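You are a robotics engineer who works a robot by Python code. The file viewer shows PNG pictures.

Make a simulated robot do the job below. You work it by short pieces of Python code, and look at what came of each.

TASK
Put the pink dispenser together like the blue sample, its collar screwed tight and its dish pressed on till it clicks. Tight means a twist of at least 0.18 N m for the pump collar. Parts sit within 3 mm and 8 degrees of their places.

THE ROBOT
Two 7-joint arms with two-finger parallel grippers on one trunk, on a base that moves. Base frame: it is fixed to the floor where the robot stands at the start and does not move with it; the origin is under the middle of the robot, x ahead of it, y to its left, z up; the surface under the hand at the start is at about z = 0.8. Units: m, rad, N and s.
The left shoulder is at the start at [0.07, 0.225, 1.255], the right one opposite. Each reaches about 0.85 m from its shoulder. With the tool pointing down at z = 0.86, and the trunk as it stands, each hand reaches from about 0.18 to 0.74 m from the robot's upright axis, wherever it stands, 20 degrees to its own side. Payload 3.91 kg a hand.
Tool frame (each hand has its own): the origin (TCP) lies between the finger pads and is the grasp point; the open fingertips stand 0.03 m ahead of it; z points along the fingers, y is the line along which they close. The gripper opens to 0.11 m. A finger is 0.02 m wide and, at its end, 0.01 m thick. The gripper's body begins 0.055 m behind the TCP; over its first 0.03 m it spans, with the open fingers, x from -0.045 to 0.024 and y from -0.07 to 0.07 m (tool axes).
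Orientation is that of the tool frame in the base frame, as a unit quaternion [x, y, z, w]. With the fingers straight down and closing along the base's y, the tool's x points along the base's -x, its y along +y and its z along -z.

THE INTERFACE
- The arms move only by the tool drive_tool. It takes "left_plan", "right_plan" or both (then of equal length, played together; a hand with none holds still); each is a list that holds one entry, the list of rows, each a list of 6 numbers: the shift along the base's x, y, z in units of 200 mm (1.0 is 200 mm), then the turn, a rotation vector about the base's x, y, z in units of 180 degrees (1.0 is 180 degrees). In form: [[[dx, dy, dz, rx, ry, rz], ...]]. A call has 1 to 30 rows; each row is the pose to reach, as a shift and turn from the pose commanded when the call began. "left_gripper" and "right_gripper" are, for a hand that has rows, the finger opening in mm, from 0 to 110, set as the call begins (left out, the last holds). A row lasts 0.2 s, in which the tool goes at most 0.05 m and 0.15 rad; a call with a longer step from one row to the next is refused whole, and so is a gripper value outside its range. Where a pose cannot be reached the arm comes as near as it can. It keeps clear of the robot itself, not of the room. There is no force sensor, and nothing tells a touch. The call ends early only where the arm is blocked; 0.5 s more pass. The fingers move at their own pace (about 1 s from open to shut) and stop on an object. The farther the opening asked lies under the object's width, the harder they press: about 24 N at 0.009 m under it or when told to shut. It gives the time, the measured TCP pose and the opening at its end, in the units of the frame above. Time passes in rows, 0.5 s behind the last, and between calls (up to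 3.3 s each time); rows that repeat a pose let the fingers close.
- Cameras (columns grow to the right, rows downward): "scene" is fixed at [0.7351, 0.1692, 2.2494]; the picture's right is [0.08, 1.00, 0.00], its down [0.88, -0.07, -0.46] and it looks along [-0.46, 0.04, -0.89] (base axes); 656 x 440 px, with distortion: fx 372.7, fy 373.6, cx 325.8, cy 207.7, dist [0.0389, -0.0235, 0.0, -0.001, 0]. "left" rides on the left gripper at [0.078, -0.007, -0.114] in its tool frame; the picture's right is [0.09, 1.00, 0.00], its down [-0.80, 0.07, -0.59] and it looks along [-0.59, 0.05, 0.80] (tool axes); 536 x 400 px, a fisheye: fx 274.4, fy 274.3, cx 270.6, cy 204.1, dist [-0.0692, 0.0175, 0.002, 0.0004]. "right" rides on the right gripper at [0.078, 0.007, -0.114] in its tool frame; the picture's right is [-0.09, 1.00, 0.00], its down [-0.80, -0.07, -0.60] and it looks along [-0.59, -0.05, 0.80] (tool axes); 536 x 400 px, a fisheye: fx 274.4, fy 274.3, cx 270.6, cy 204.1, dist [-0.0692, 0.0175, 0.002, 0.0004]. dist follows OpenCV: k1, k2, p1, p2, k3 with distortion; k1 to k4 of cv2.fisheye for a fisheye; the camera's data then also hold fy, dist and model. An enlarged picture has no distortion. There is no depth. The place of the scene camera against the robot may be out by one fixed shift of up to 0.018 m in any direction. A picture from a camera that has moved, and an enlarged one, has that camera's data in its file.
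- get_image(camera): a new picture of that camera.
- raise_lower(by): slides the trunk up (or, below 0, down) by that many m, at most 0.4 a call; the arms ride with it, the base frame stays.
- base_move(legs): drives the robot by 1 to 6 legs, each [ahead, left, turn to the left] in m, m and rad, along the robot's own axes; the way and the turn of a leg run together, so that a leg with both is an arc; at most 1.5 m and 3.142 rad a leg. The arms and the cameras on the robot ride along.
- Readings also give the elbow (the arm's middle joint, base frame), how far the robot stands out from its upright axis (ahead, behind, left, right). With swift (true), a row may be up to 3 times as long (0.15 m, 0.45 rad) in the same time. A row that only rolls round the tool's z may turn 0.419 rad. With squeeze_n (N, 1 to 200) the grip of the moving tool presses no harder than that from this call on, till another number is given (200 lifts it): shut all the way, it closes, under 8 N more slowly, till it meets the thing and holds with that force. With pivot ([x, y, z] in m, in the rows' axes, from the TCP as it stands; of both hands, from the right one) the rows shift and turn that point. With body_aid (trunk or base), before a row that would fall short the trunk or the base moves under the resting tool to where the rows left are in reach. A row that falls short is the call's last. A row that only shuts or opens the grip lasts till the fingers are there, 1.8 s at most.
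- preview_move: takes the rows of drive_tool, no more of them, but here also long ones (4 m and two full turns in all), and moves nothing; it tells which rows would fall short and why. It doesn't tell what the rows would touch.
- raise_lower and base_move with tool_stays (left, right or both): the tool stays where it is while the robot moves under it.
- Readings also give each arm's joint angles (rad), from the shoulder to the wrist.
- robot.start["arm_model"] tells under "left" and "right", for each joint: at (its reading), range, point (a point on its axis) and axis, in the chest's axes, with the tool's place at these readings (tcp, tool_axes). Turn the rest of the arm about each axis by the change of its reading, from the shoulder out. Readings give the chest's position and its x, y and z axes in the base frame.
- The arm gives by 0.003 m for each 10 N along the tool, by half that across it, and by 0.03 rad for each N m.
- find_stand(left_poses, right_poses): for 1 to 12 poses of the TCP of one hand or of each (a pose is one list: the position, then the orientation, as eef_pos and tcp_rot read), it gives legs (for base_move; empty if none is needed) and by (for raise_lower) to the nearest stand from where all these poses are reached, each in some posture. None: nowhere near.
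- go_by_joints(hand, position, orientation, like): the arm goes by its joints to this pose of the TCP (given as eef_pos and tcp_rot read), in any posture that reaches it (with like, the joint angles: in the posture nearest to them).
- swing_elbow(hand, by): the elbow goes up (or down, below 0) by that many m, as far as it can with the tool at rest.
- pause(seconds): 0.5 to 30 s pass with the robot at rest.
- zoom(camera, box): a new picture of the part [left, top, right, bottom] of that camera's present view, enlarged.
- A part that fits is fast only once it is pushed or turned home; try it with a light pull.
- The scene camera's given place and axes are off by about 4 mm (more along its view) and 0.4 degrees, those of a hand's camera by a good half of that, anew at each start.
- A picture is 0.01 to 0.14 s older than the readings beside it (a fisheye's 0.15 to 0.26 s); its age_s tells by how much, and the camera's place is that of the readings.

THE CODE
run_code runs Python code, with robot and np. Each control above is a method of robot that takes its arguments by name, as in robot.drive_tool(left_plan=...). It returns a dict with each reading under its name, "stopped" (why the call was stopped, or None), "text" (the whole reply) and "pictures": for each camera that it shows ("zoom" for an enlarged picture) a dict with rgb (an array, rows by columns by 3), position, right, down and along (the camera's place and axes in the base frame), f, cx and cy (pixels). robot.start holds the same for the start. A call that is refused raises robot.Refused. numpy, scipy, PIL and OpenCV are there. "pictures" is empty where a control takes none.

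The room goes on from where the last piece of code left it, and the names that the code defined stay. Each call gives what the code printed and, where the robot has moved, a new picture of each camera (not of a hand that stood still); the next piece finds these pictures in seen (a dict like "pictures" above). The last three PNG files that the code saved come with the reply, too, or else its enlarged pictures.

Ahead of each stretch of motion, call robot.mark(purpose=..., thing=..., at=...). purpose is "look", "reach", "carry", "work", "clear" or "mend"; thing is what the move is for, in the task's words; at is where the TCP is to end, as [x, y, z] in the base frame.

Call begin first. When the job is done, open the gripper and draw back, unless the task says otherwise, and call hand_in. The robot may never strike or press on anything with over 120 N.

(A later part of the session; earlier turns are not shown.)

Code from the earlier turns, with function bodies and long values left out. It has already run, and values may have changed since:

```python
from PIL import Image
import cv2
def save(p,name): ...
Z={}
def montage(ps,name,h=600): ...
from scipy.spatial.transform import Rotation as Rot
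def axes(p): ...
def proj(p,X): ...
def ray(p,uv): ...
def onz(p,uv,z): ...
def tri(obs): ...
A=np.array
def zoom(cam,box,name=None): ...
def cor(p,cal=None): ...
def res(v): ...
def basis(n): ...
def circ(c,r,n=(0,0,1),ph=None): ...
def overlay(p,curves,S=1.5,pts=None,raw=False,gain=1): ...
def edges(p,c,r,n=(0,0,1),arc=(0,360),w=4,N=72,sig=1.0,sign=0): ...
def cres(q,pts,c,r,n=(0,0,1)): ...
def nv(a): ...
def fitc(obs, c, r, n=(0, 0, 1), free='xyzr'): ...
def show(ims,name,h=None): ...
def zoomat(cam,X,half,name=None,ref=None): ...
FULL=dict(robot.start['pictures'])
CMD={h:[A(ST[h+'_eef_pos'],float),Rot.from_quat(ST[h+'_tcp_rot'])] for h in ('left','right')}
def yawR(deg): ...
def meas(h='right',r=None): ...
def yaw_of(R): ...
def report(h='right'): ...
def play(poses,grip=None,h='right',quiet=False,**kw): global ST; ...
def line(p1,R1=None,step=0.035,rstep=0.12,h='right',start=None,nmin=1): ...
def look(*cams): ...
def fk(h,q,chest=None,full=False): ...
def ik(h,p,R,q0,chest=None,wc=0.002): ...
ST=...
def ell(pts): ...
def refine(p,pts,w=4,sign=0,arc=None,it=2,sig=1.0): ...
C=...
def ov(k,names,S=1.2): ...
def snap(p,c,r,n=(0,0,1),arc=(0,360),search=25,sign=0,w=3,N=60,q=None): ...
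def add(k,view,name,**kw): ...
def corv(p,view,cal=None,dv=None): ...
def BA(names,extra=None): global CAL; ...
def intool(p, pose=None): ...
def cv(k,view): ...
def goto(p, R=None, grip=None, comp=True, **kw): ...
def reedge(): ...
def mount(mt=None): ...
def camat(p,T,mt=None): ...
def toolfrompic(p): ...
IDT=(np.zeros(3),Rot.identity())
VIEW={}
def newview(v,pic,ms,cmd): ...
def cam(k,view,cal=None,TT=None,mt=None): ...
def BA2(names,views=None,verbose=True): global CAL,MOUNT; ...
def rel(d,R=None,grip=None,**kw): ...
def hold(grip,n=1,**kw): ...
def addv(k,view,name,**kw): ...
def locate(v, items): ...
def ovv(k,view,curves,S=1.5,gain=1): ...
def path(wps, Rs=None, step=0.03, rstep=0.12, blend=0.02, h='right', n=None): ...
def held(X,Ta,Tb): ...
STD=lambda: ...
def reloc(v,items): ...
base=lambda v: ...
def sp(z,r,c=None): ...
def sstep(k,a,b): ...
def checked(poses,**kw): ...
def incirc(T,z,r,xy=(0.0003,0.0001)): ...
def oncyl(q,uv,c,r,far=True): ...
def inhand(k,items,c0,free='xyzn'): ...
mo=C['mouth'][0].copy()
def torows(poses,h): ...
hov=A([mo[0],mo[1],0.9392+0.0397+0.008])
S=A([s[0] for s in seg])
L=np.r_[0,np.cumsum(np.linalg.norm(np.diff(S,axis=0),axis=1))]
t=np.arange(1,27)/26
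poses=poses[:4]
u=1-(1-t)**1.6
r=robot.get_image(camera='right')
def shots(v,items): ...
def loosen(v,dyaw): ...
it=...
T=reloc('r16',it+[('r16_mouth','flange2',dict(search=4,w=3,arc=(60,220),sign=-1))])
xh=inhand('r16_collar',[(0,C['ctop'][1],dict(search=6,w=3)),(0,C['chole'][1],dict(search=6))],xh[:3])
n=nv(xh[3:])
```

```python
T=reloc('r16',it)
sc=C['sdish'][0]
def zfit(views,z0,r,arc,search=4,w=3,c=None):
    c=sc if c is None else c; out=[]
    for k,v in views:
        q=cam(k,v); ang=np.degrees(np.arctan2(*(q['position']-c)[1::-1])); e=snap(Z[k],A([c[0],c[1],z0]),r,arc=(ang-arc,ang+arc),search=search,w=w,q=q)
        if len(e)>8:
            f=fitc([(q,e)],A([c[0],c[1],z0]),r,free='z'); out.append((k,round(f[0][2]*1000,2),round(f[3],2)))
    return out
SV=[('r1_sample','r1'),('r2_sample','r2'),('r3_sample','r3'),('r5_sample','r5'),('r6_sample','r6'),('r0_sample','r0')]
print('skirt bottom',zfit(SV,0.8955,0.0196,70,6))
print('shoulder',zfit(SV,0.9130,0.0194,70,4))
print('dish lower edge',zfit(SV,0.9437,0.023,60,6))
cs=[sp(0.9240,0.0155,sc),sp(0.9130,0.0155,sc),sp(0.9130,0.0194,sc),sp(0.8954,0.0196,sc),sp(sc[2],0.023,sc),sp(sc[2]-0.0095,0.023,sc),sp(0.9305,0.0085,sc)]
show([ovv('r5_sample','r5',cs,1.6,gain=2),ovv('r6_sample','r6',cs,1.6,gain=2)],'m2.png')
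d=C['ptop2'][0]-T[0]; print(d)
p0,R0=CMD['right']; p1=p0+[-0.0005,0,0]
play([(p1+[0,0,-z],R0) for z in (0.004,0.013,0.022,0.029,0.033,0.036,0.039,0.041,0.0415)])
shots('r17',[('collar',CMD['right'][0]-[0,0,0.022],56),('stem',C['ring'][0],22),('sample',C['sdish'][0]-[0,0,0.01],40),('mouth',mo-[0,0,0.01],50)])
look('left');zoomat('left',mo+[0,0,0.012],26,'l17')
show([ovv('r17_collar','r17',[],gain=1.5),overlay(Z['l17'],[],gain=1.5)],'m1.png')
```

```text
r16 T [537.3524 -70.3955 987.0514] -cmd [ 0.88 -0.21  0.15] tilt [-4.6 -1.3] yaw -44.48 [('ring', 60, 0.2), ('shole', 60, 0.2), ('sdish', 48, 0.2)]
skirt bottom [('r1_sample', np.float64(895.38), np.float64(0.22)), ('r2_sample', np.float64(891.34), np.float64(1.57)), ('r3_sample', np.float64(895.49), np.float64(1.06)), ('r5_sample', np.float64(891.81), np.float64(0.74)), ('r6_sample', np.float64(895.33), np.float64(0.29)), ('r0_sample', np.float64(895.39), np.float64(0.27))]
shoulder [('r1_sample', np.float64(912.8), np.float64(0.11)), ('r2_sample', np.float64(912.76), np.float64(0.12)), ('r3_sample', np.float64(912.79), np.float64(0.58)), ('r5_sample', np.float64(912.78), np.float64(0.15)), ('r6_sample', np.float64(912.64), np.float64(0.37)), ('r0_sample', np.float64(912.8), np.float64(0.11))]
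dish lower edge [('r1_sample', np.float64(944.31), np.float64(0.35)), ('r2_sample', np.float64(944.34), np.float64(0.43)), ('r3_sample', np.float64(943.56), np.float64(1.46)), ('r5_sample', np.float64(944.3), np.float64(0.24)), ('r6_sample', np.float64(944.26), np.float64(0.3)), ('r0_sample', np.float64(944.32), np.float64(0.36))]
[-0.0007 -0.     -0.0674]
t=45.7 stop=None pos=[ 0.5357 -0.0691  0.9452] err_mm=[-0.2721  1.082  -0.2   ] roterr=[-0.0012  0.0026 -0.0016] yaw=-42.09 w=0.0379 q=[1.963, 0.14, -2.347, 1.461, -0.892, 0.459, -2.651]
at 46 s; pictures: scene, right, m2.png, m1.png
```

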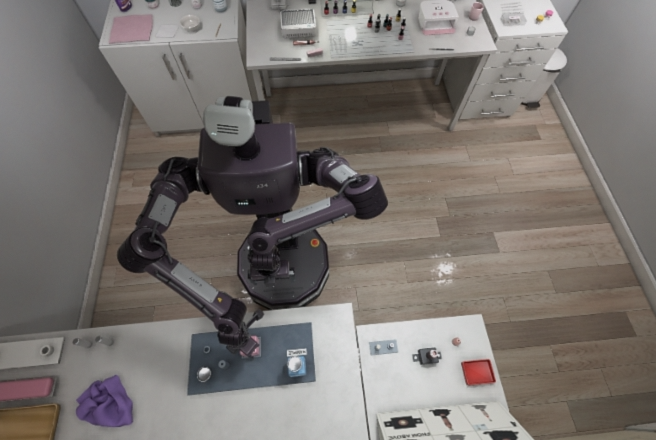

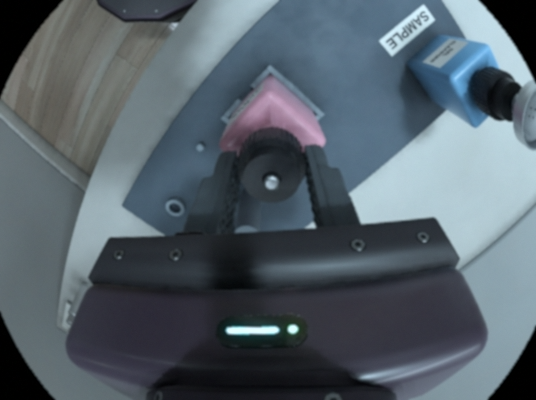

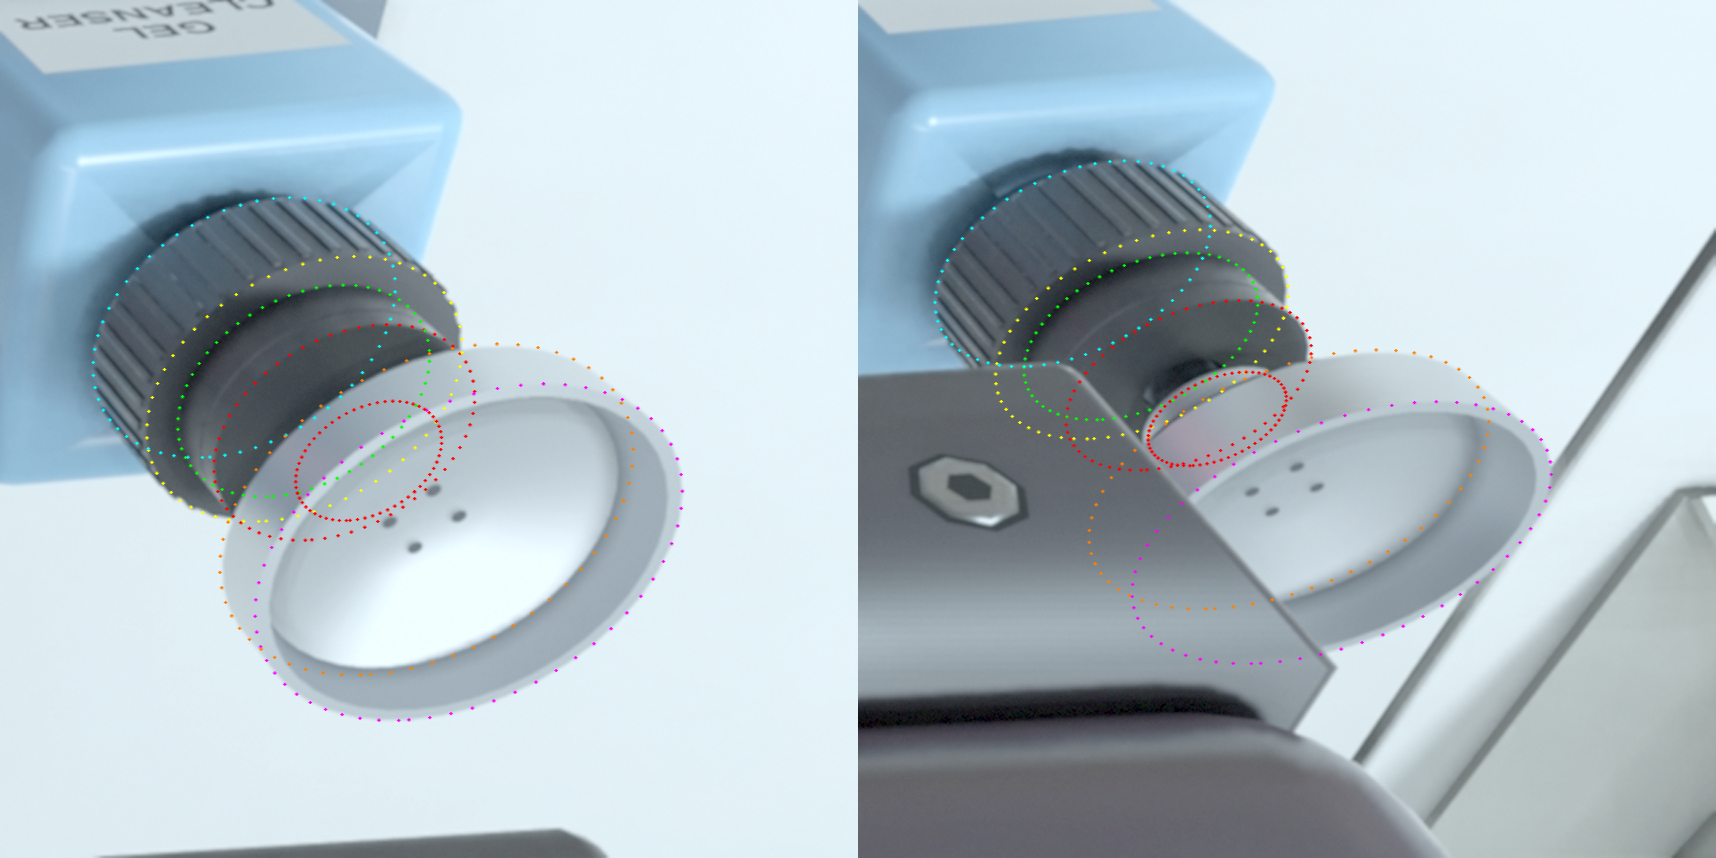

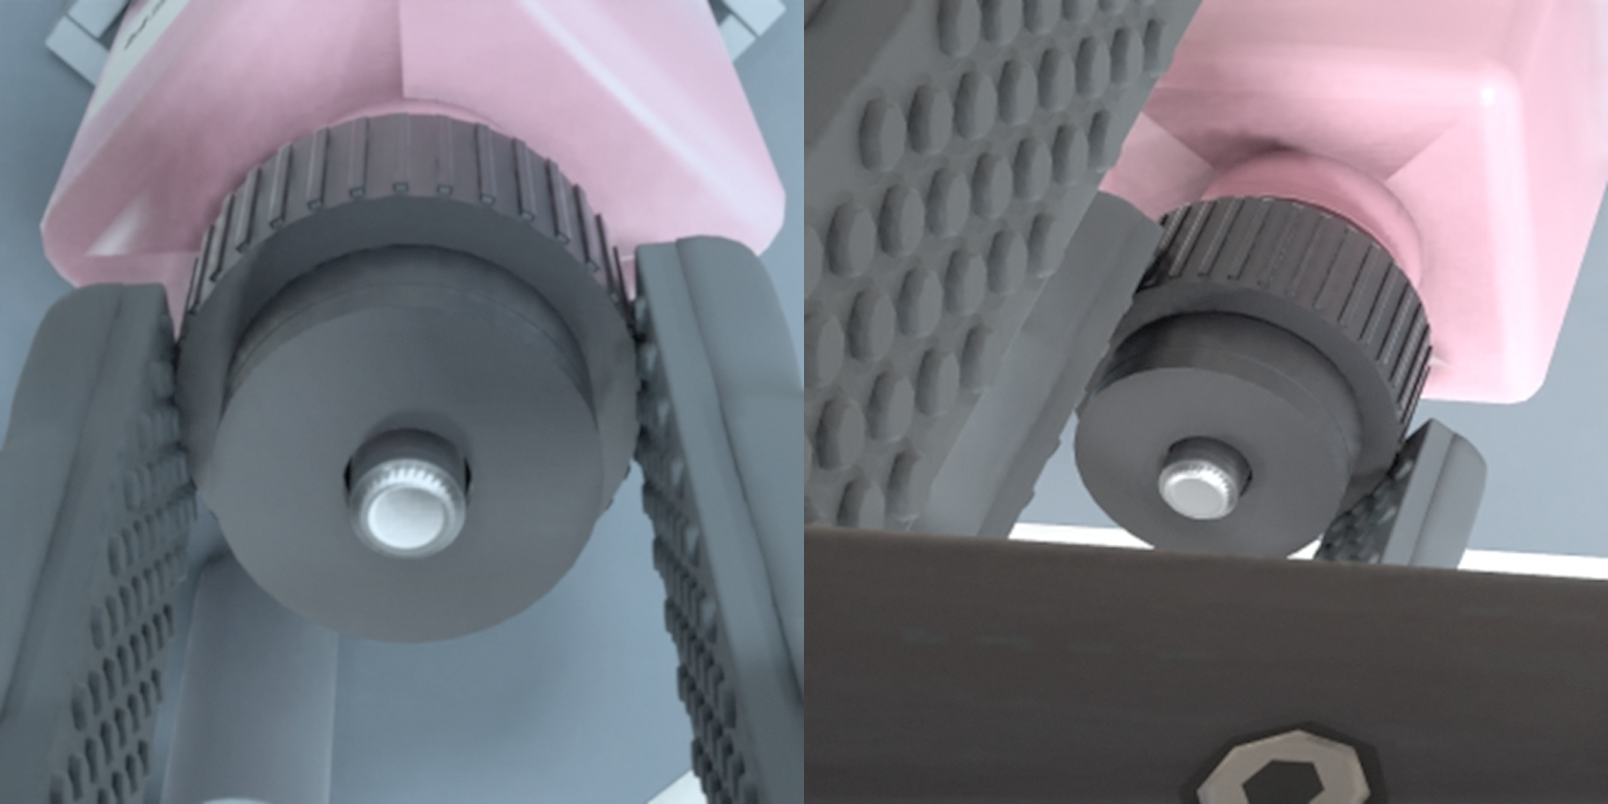

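```python
def unwrap(k,v,c,r,z0,z1,half=80,a0=90,a1=330):
    q=cam(k,v); ang=np.degrees(np.arctan2(*(q['position']-c)[1::-1]))%360
    az=np.arange(a0,a1,0.15); zz=np.arange(z1,z0,-0.00008); AZ,ZZ=np.meshgrid(np.radians(az),zz)
    X=np.stack([c[0]+r*np.cos(AZ),c[1]+r*np.sin(AZ),ZZ],-1).reshape(-1,3); uv=proj(q,X).reshape(*AZ.shape,2).astype(np.float32)
    im=cv2.remap(Z[k]['rgb'],uv[...,0],uv[...,1],cv2.INTER_CUBIC); im[:,abs(az-ang)>half]=0
    for z in np.arange(0.890,0.912,0.005):
        i=int((z1-z)/0.00008)
        if 0<=i<im.shape[0]: im[i,::10]=(0,255,0); cv2.putText(im,f'{z*1000:.0f}',(2,i),0,0.45,(255,255,0),1)
    for a in range(a0,a1,30): cv2.putText(im,str(a),(int((a-a0)/0.15),12),0,0.45,(255,255,0),1)
    return im
ims=[unwrap(k,v,mo,0.0153,0.890,0.910) for k,v in [('l0_mouth','l0'),('r6_mouth','r6'),('r11_mouth','r11'),('r4_mouth','r4'),('r0_mouth','r0')]]
Image.fromarray(np.vstack(ims)).save('m1.png')
def stemz(k,z0):
    q=camat(Z[k],IDT); c0=A([0,0,z0]); e=snap(Z[k],c0,0.0031,q=q,search=25,w=3,sign=-1); f=fitc([(q,e)],c0,0.0031,free='yzr'); return f
print(stemz('r17_collar',0.0065))
xh=inhand('r17_collar',[(0,C['ctop'][1],dict(search=6,w=3))],xh[:3])
```

```text
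(array([ 0.    , -0.0002,  0.007 ]), np.float64(0.0032452530265705297), array([0., 0., 1.]), np.float64(0.5822454782010889))
in hand [-0.2055  0.0019 11.2456  3.4239 -1.949 ] 0.12207242628600196
at 46 s; pictures: m1.png
```

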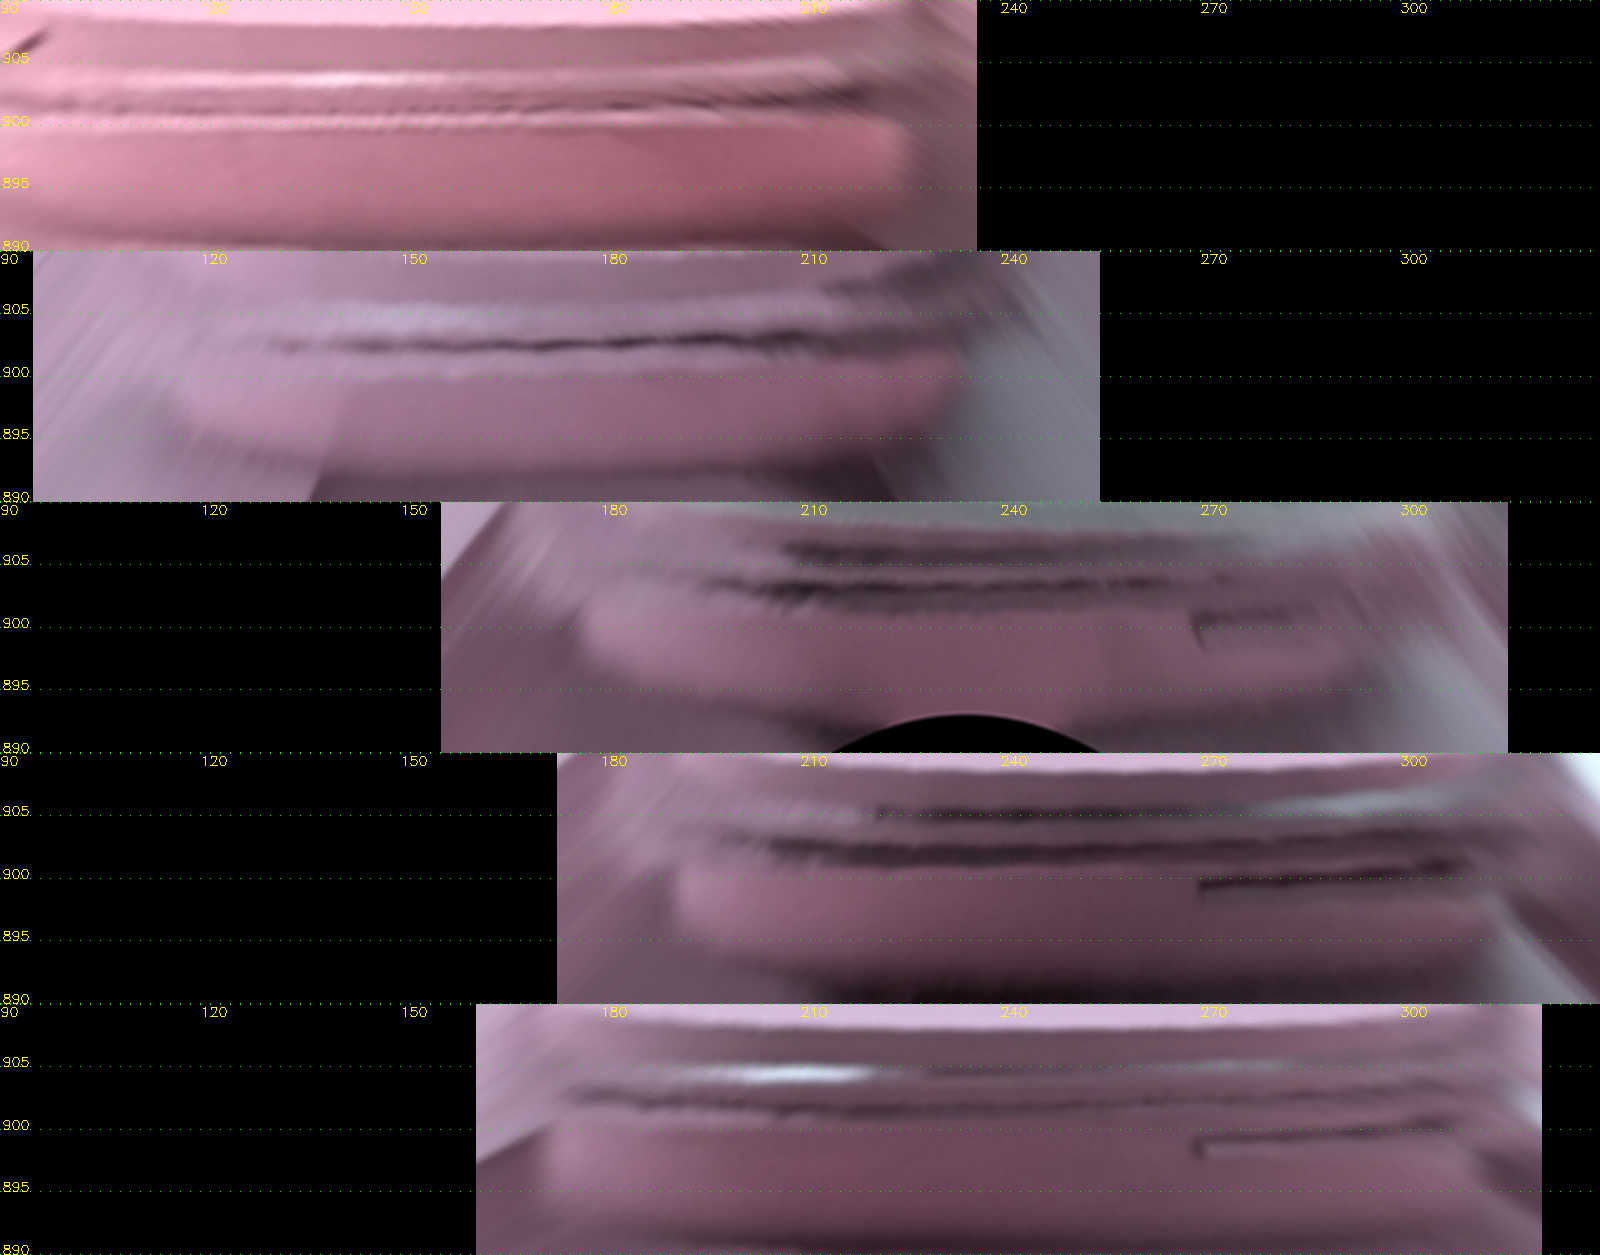

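```python
def collarstate(v,guess):
    shots(v,[('collar',CMD['right'][0]-[0,0,0.012],50)])
    q=camat(Z[v+'_collar'],IDT)
    c0=A([-0.0002,0,0.0112]); e=snap(Z[v+'_collar'],c0,C['ctop'][1],q=q,search=12,w=3); f=fitc([(q,e)],c0,C['ctop'][1],free='xyz')
    c1=A([f[0][0],f[0][1],f[0][2]-guess]); e2=snap(Z[v+'_collar'],c1,0.0032,q=q,search=30,w=3,sign=-1); g=fitc([(q,e2)],c1,0.0032,free='yzr')
    print(v,'collar in tool',f[0]*1000,round(f[3],2),'stem top',g[0]*1000,round(g[1]*1000,2),round(g[3],2),'stem stands out',round((f[0][2]-g[0][2])*1000,2),'(seat about 15.3)')
    look('left');zoomat('left',mo+[0,0,0.008],26,'l'+v)
    show([overlay(q,[circ(f[0],C['ctop'][1]),circ(g[0],g[1])],gain=1.5),overlay(Z['l'+v],[],gain=1.5)],'m1.png')
    return f[0],g[0]
p0,R0=CMD['right']
play([(A([p0[0],p0[1],z]),R0) for z in (0.9432,0.941,0.9395,0.9388,0.9387)])
collarstate('r18',0.009)
```

```text
t=46.8 stop=None pos=[ 0.5366 -0.0696  0.9403] err_mm=[0.6279 0.582  1.6   ] roterr=[-0.0019  0.0007 -0.0016] yaw=-42.09 w=0.0379 q=[1.955, 0.14, -2.351, 1.457, -0.885, 0.45, -2.653]
r18 collar in tool [-0.2151  0.0097 11.2295] 0.15 stem top [-0.2151 -0.3956  2.1716] 3.27 0.66 stem stands out 9.06 (seat about 15.3)
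at 47 s; pictures: scene, right, m1.png
```

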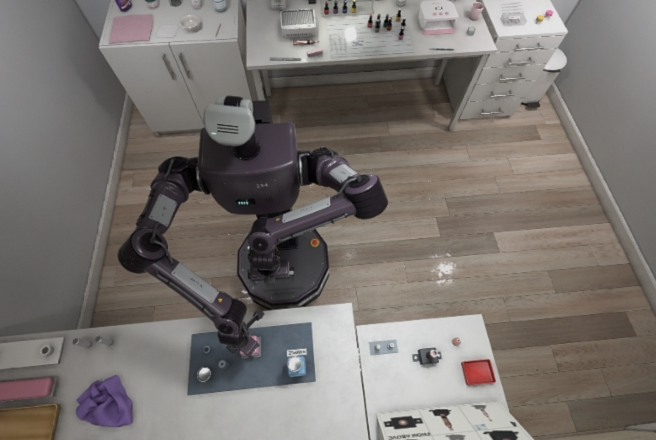

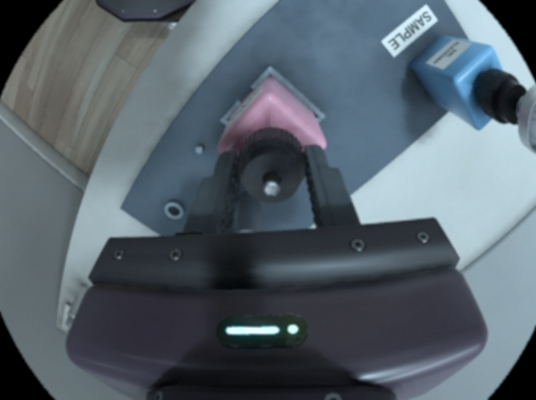

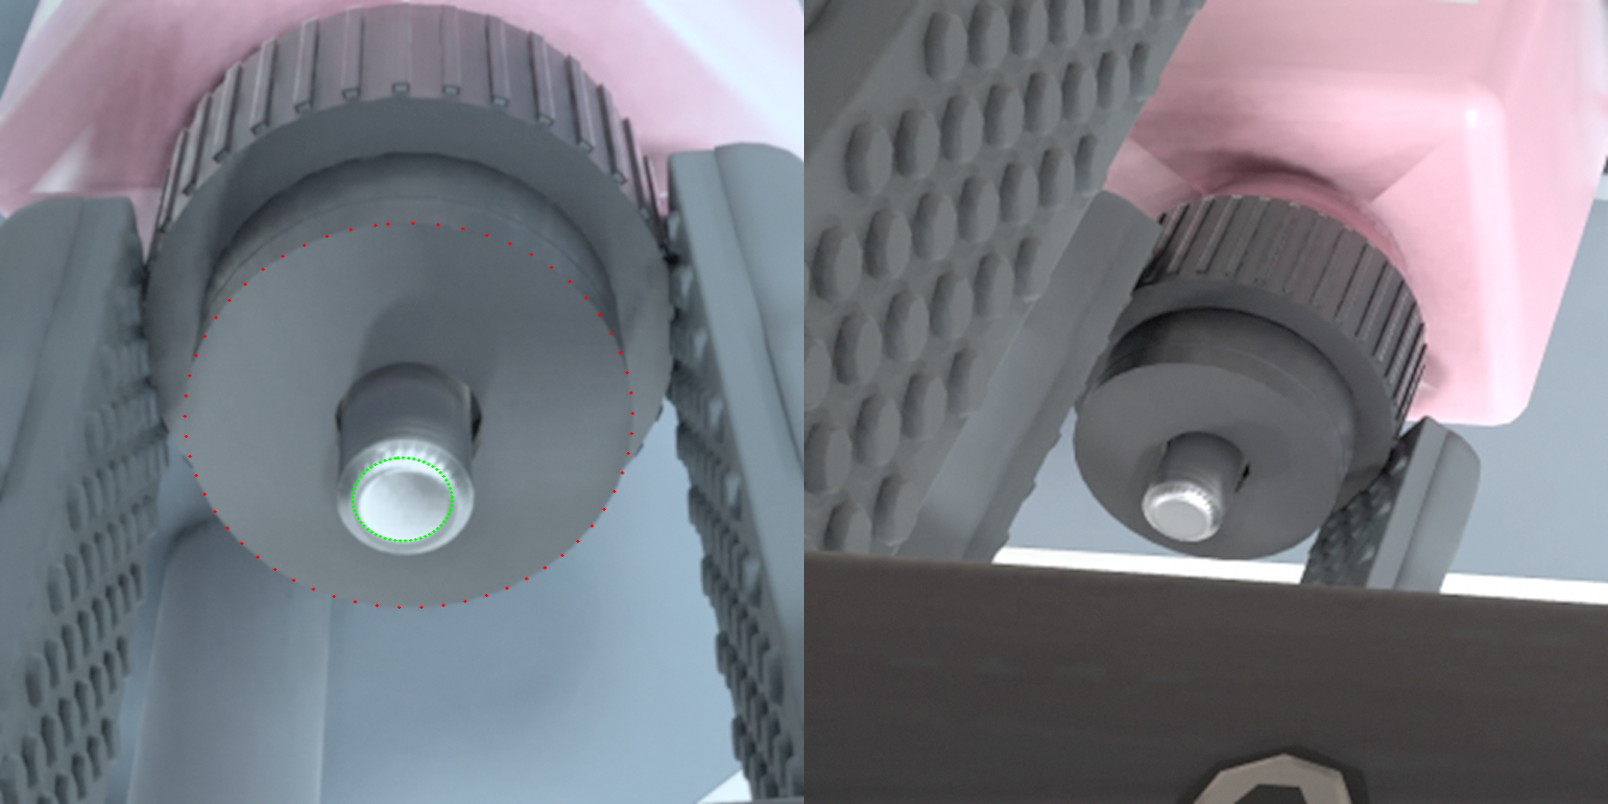

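```python
def screwposes(y0,y1,z0,z1,step=0.3):
    n=int(np.ceil(1.25*abs(np.radians(y1-y0))/step)); t=np.arange(1,n+1)/n; s=0.55*t+0.45*(3*t*t-2*t**3)
    s=np.r_[s[:-1],1-(1-s[-2])*0.25,1]
    p=CMD['right'][0]; return [(A([p[0],p[1],z0+(z1-z0)*k]),yawR(y0+(y1-y0)*k)) for k in s]
YAW=318
z0=CMD['right'][0][2]
poses=screwposes(YAW,YAW-320,z0,z0-0.0024)
print(len(poses),robot.preview_move(right_plan=[torows(poses,'right')])['text'])
robot.mark(purpose='work',thing='pump collar',at=[float(mo[0]),float(mo[1]),0.938])
try:
    checked(poses); YAW-=320; print(ST['text'])
    collarstate('r19',0.0115)
except robot.Refused as e: print('refused',e)
```

```text
25 every row is in reach
t=52.1 stop=None pos=[ 0.5373 -0.0693  0.937 ] err_mm=[1.3279 0.882  0.7   ] roterr=[-0.002   0.     -0.0031] yaw=-2.18 w=0.0379 q=[1.684, 0.274, -1.929, 1.351, -1.274, 0.173, 2.693]
t: 52.1
left_eef_pos: [0.3736, 0.0425, 1.0897]
left_tcp_rot: [-0.001, 1.0, 0.001, -0.001]
left_width: 0.11
left_joint angles: [2.297, 0.36, -1.963, 2.091, -1.131, 0.527, -2.998]
left_elbow: [0.2897, 0.3136, 1.4428]
right_eef_pos: [0.5373, -0.0693, 0.937]
right_tcp_rot: [0.019, 1.0, -0.001, 0.0]
right_width: 0.0379
right_joint angles: [1.684, 0.274, -1.929, 1.351, -1.274, 0.173, 2.693]
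right_elbow: [0.3642, -0.2886, 1.2847]
right joints allow a turn about the tool's z of: [0.349, -6.109]
trunk travel left (down, up): [-0.75, 0.19]
robot x, y, heading: [0.0013, -0.0035, -0.003]
stands out: [0.586, 0.265, 0.382, 0.365]
chest position: [0.0046, -0.0014, 1.2564]
chest axes: [[1.0, 0.0, -0.0037], [0.0, 1.0, 0.0001], [0.0037, -0.0001, 1.0]]
r19 collar in tool [-0.2709  0.0176 11.341 ] 0.17 stem top [-0.2709  0.7127 -1.7065] 3.14 0.98 stem stands out 13.05 (seat about 15.3)
at 52 s; pictures: scene, right, m1.png
```

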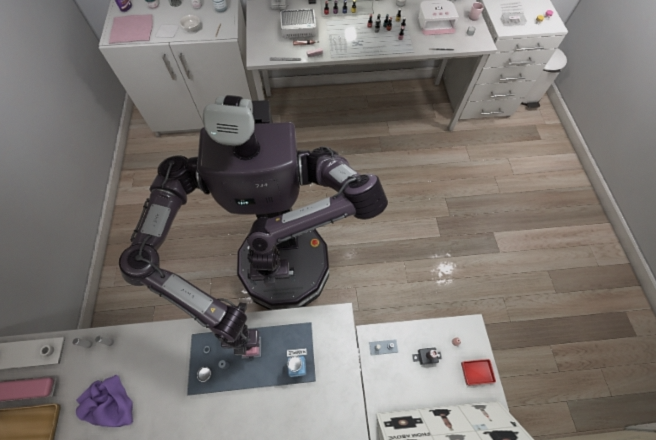

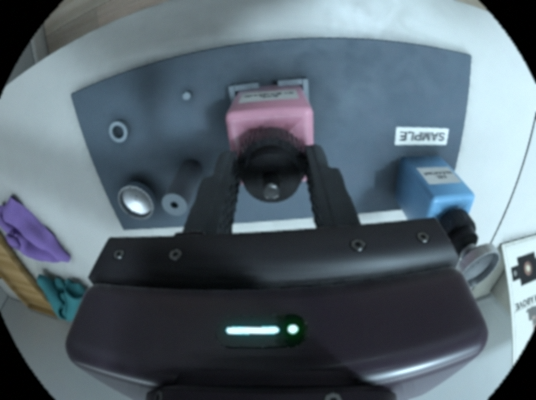

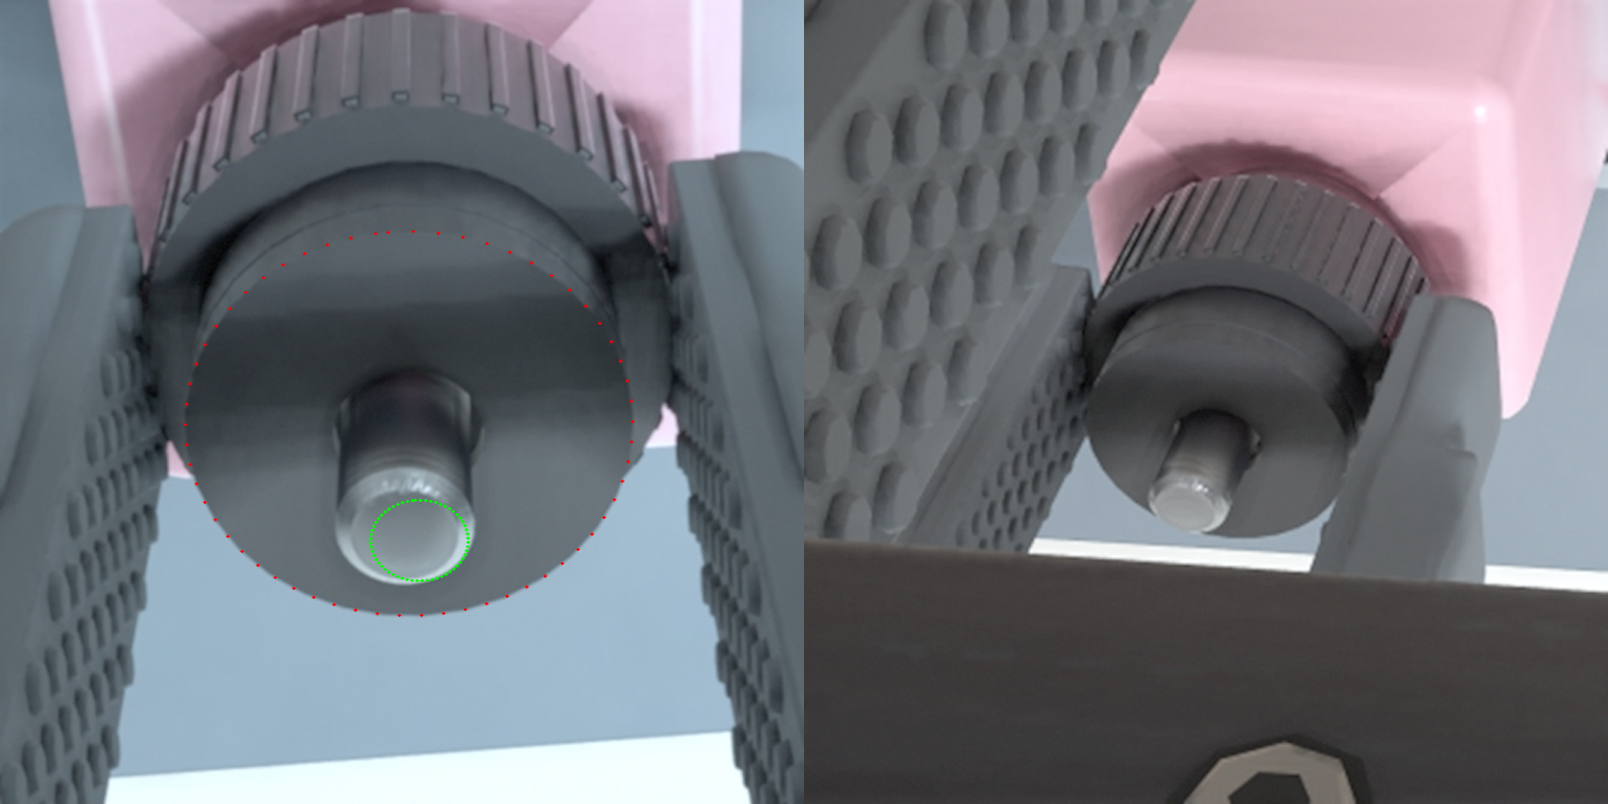

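```python
def more(v,items):
    q=camat(FULL['right'],VIEW[v]['T'])
    for n,X,hf in items:
        u,w=proj(q,X)[0]; u=np.clip(u,hf,536-hf); w=np.clip(w,hf,400-hf)
        zoom('right',[u-hf,w-hf,u+hf,w+hf],v+'_'+n)
more('r19',[('stem',C['ring'][0],20),('dish',C['dish'][0],28),('stand',C['shole'][0],22),('sample',C['sdish'][0]-[0,0,0.03],44)])
T=locate('r19',[('r19_stem','ring',dict(sign=-1,search=25,w=4)),('r19_dish','dish',dict(sign=-1,search=25,w=4)),('r19_stand','shole',dict(sign=1,search=25,w=3))])
print('collar top',(T[0]+T[1].apply([-0.00027,0,0.01134]))*1000)
def stemfar(k,cz,guess):
    q=camat(Z[k],IDT); c1=A([-0.0002,-0.0002,cz-guess+0.0012])
    e=snap(Z[k],c1,0.0045,q=q,arc=(95,265),search=20,w=3,sign=-1); g=fitc([(q,e)],c1,0.0045,free='yz'); return round((cz-g[0][2]+0.0012)*1000,2),round(g[3],2)
print(stemfar('r17_collar',0.01124,0.0042),stemfar('r18_collar',0.01123,0.009),stemfar('r19_collar',0.01134,0.0118))
```

```text
r19 T [536.5728 -69.9    937.5812] -cmd [0.6  0.28 1.28] tilt [ 0.5 -3.3] yaw -0.31 [('ring', 10, 0.1), ('dish', 31, 0.3), ('shole', 60, 0.1)]
collar top [536.8482 -69.9389 926.2414]
(np.float64(3.57), np.float64(0.69)) (np.float64(10.11), np.float64(0.05)) (np.float64(12.67), np.float64(0.06))
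at 52 s; pictures: 229_zoom.png, 230_zoom.png, 231_zoom.png
```

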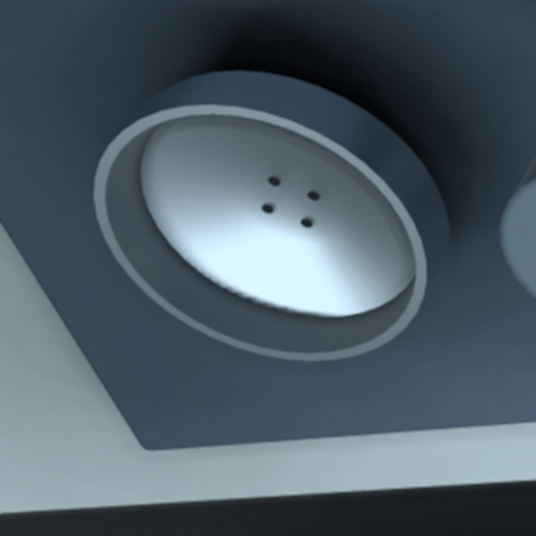

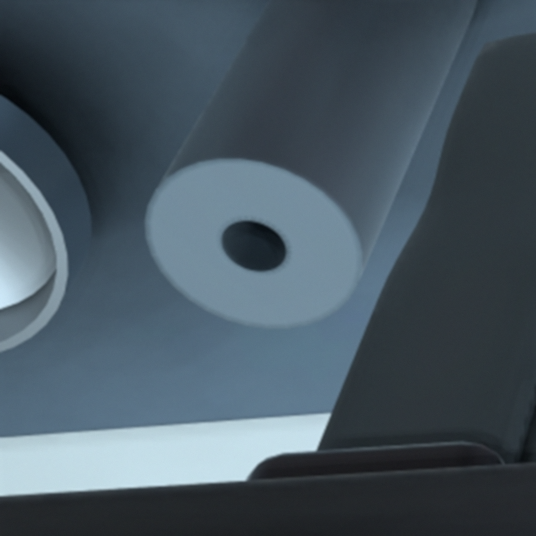

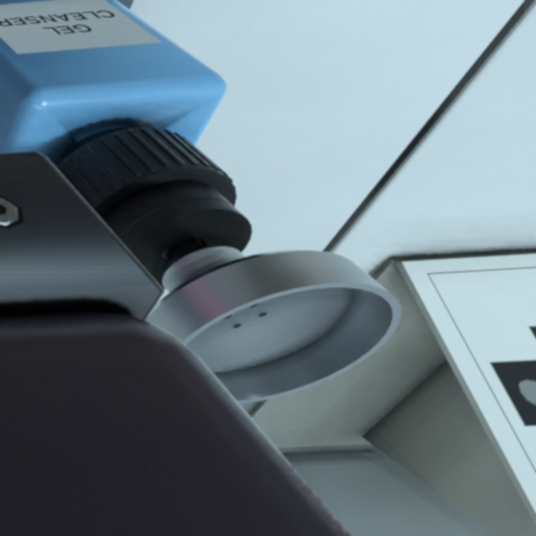

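```python
robot.mark(purpose='work',thing='pump collar',at=[float(mo[0]),float(mo[1]),0.932])
hold(52)
z0=CMD['right'][0][2]
poses=screwposes(YAW,323,z0,0.934,step=0.38)
print(len(poses))
checked(poses); YAW=323; print(ST['text'])
shots('r20',[('collar',A([mo[0],mo[1],0.922]),52),('stem',C['ring'][0],22)])
q=camat(Z['r20_collar'],IDT);c0=A([0,0,0.0078]); e=snap(Z['r20_collar'],c0,C['ctop'][1],q=q,search=25,w=4); f=fitc([(q,e)],c0,C['ctop'][1],free='xyz');print(f)
print(stemfar('r20_collar',f[0][2],0.0127))
show([overlay(q,[circ(f[0],C['ctop'][1])],gain=1.5)],'m1.png')
```

```text
t=53.1 stop=None pos=[ 0.5356 -0.0709  0.9373] err_mm=[-0.3721 -0.718   1.    ] roterr=[-0.002   0.002  -0.0031] yaw=-2.18 w=0.0517 q=[1.681, 0.278, -1.929, 1.356, -1.272, 0.169, 2.693]
20
t=57.3 stop=None pos=[ 0.5359 -0.0697  0.9337] err_mm=[-0.0721  0.482  -0.3   ] roterr=[-0.0038  0.0013  0.001 ] yaw=-36.94 w=0.0517 q=[1.934, 0.138, -2.347, 1.45, -0.887, 0.433, -2.745]
t: 57.3
left_eef_pos: [0.3731, 0.0419, 1.0907]
left_tcp_rot: [-0.001, 1.0, 0.001, -0.001]
left_width: 0.11
left_joint angles: [2.299, 0.361, -1.962, 2.091, -1.131, 0.529, -2.998]
left_elbow: [0.2915, 0.3171, 1.4413]
right_eef_pos: [0.5359, -0.0697, 0.9337]
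right_tcp_rot: [0.317, 0.949, -0.002, 0.0]
right_width: 0.0517
right_joint angles: [1.934, 0.138, -2.347, 1.45, -0.887, 0.433, -2.745]
right_elbow: [0.3557, -0.2533, 1.3485]
right joints allow a turn about the tool's z of: [6.109, -0.349]
trunk travel left (down, up): [-0.75, 0.19]
robot x, y, heading: [0.0013, -0.0035, -0.003]
stands out: [0.589, 0.265, 0.382, 0.327]
chest position: [0.0058, 0.0001, 1.2548]
chest axes: [[1.0, 0.0, -0.0045], [0.0, 1.0, -0.0001], [0.0045, 0.0001, 1.0]]
(array([-0.0005,  0.0005,  0.0068]), np.float64(0.01547551168029254), array([0., 0., 1.]), np.float64(0.22454624363771541))
(np.float64(13.17), np.float64(0.13))
at 57 s; pictures: scene, right, m1.png
```

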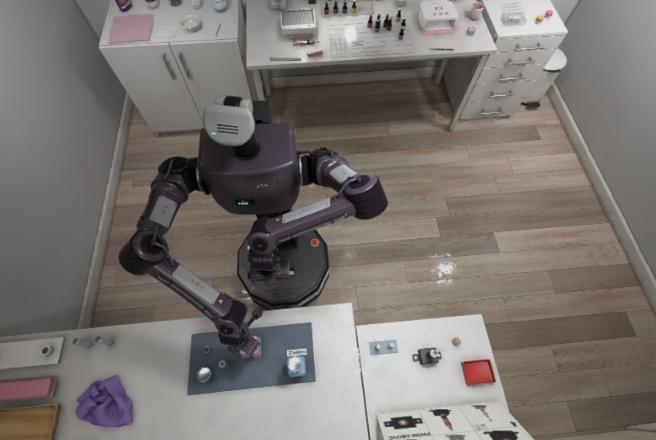

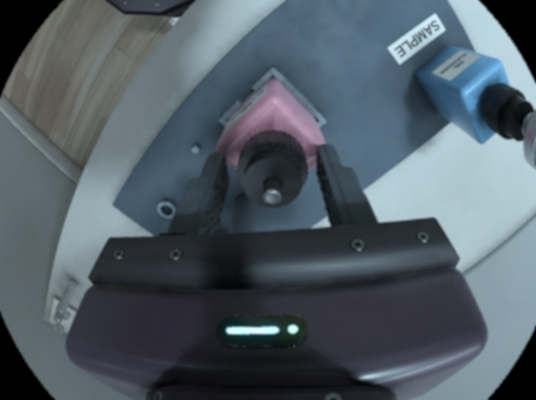

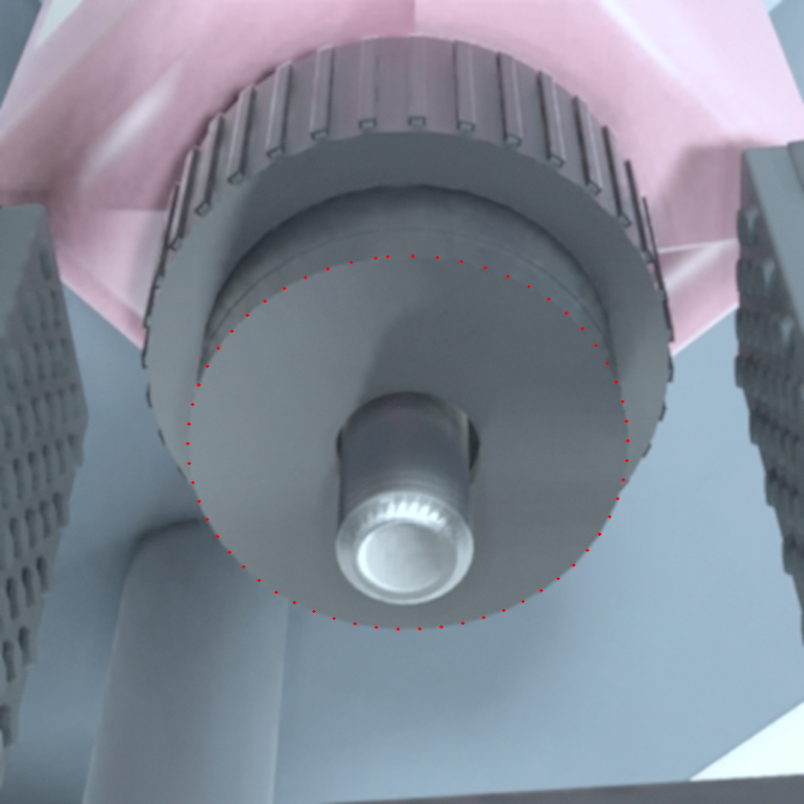

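```python
hold(0,squeeze_n=14)
def ribphase(k,cz,cxy=(0,0)):
    q=camat(Z[k],IDT); az=np.arange(-45,45,0.25); zz=cz+np.linspace(0.014,0.026,20); AZ,ZZ=np.meshgrid(np.radians(az),zz)
    X=np.stack([cxy[0]+0.0197*np.cos(AZ),cxy[1]+0.0197*np.sin(AZ),ZZ],-1).reshape(-1,3); uv=proj(q,X).reshape(*AZ.shape,2).astype(np.float32)
    return az,cv2.remap(Z[k]['rgb'],uv[...,0],uv[...,1],cv2.INTER_CUBIC).astype(float).mean((0,2))
shots('r21',[('collar',A([mo[0],mo[1],0.922]),52)])
z0=CMD['right'][0][2]
ys=np.r_[323-np.cumsum([6,12,16]+[17]*12+[15,13,11,10,9,8,7,6,5,4,3,2,1,1])]
print(ys[-1],len(ys))
p=CMD['right'][0]; poses=[(A([p[0],p[1],z0-min(0.003,0.0005+(323-y)/360*0.003)]),yawR(y)) for y in ys]
checked(poses); YAW=ys[-1]; print(ST['text'])
shots('r22',[('collar',A([mo[0],mo[1],0.920]),52),('stem',C['ring'][0],20),('dish',C['dish'][0],28),('stand',C['shole'][0],22),('sample',C['sdish'][0]-[0,0,0.03],44)])
q=camat(Z['r22_collar'],IDT);c0=A([-0.0004,0,0.007]); e=snap(Z['r22_collar'],c0,C['ctop'][1],q=q,search=25,w=4); f=fitc([(q,e)],c0,C['ctop'][1],free='xyz');print(f)
print(stemfar('r22_collar',f[0][2],0.0153))
T=locate('r22',[('r22_stem','ring',dict(sign=-1,search=25,w=4)),('r22_dish','dish',dict(sign=-1,search=25,w=4)),('r22_stand','shole',dict(sign=1,search=25,w=3))])
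print('collar top',(T[0]+T[1].apply(f[0]))*1000,'pic yaw',yaw_of(toolfrompic(FULL['right'])[1]))
look('left');zoomat('left',mo+[0,0,0.008],26,'l22');zoomat('left',mo-[0,0,0.05],40,'l22b')
show([overlay(Z['r21_collar'],[],gain=1.5),overlay(q,[circ(f[0],C['ctop'][1])],gain=1.5)],'m1.png');show([overlay(Z['l22'],[],gain=1.5),Z['l22b']],'m2.png')
```

```text
t=58.6 stop=None pos=[ 0.5349 -0.0695  0.9341] err_mm=[-1.0721  0.682   0.1   ] roterr=[-0.0025 -0.0013  0.0048] yaw=-36.72 w=0.0376 q=[1.936, 0.141, -2.347, 1.456, -0.885, 0.431, -2.745]
-10 29
t=64.5 stop=None pos=[ 0.5359 -0.07    0.9325] err_mm=[-0.0721  0.182   1.5   ] roterr=[-0.0015  0.0062  0.0043] yaw=-9.76 w=0.0378 q=[1.646, 0.281, -1.876, 1.333, -1.312, 0.134, 2.8]
t: 64.5
left_eef_pos: [0.3729, 0.0416, 1.0907]
left_tcp_rot: [-0.001, 1.0, 0.001, -0.001]
left_width: 0.11
left_joint angles: [2.307, 0.363, -1.957, 2.089, -1.136, 0.539, -3.0]
left_elbow: [0.2865, 0.3173, 1.4376]
right_eef_pos: [0.5359, -0.07, 0.9325]
right_tcp_rot: [0.085, 0.996, -0.001, -0.003]
right_width: 0.0378
right_joint angles: [1.646, 0.281, -1.876, 1.333, -1.312, 0.134, 2.8]
right_elbow: [0.3633, -0.2881, 1.2641]
right joints allow a turn about the tool's z of: [0.175, -6.109]
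trunk travel left (down, up): [-0.75, 0.19]
robot x, y, heading: [0.0013, -0.0035, -0.003]
stands out: [0.588, 0.265, 0.382, 0.366]
chest position: [0.0064, 0.0003, 1.2511]
chest axes: [[1.0, 0.0, -0.0044], [0.0, 1.0, 0.0001], [0.0044, -0.0001, 1.0]]
(array([-0.0009, -0.    ,  0.0071]), np.float64(0.01547551168029254), array([0., 0., 1.]), np.float64(0.1699884232811798))
(np.float64(16.26), np.float64(0.12))
r22 T [536.732  -69.8111 931.0137] -cmd [0.76 0.37 0.01] tilt [-2.9 -2.7] yaw -8.45 [('ring', 28, 0.2), ('dish', 58, 0.2), ('shole', 42, 0.2)]
collar top [537.6418 -69.9709 923.8655] pic yaw -9.611706286859514
at 64 s; pictures: scene, right, m1.png, m2.png
```

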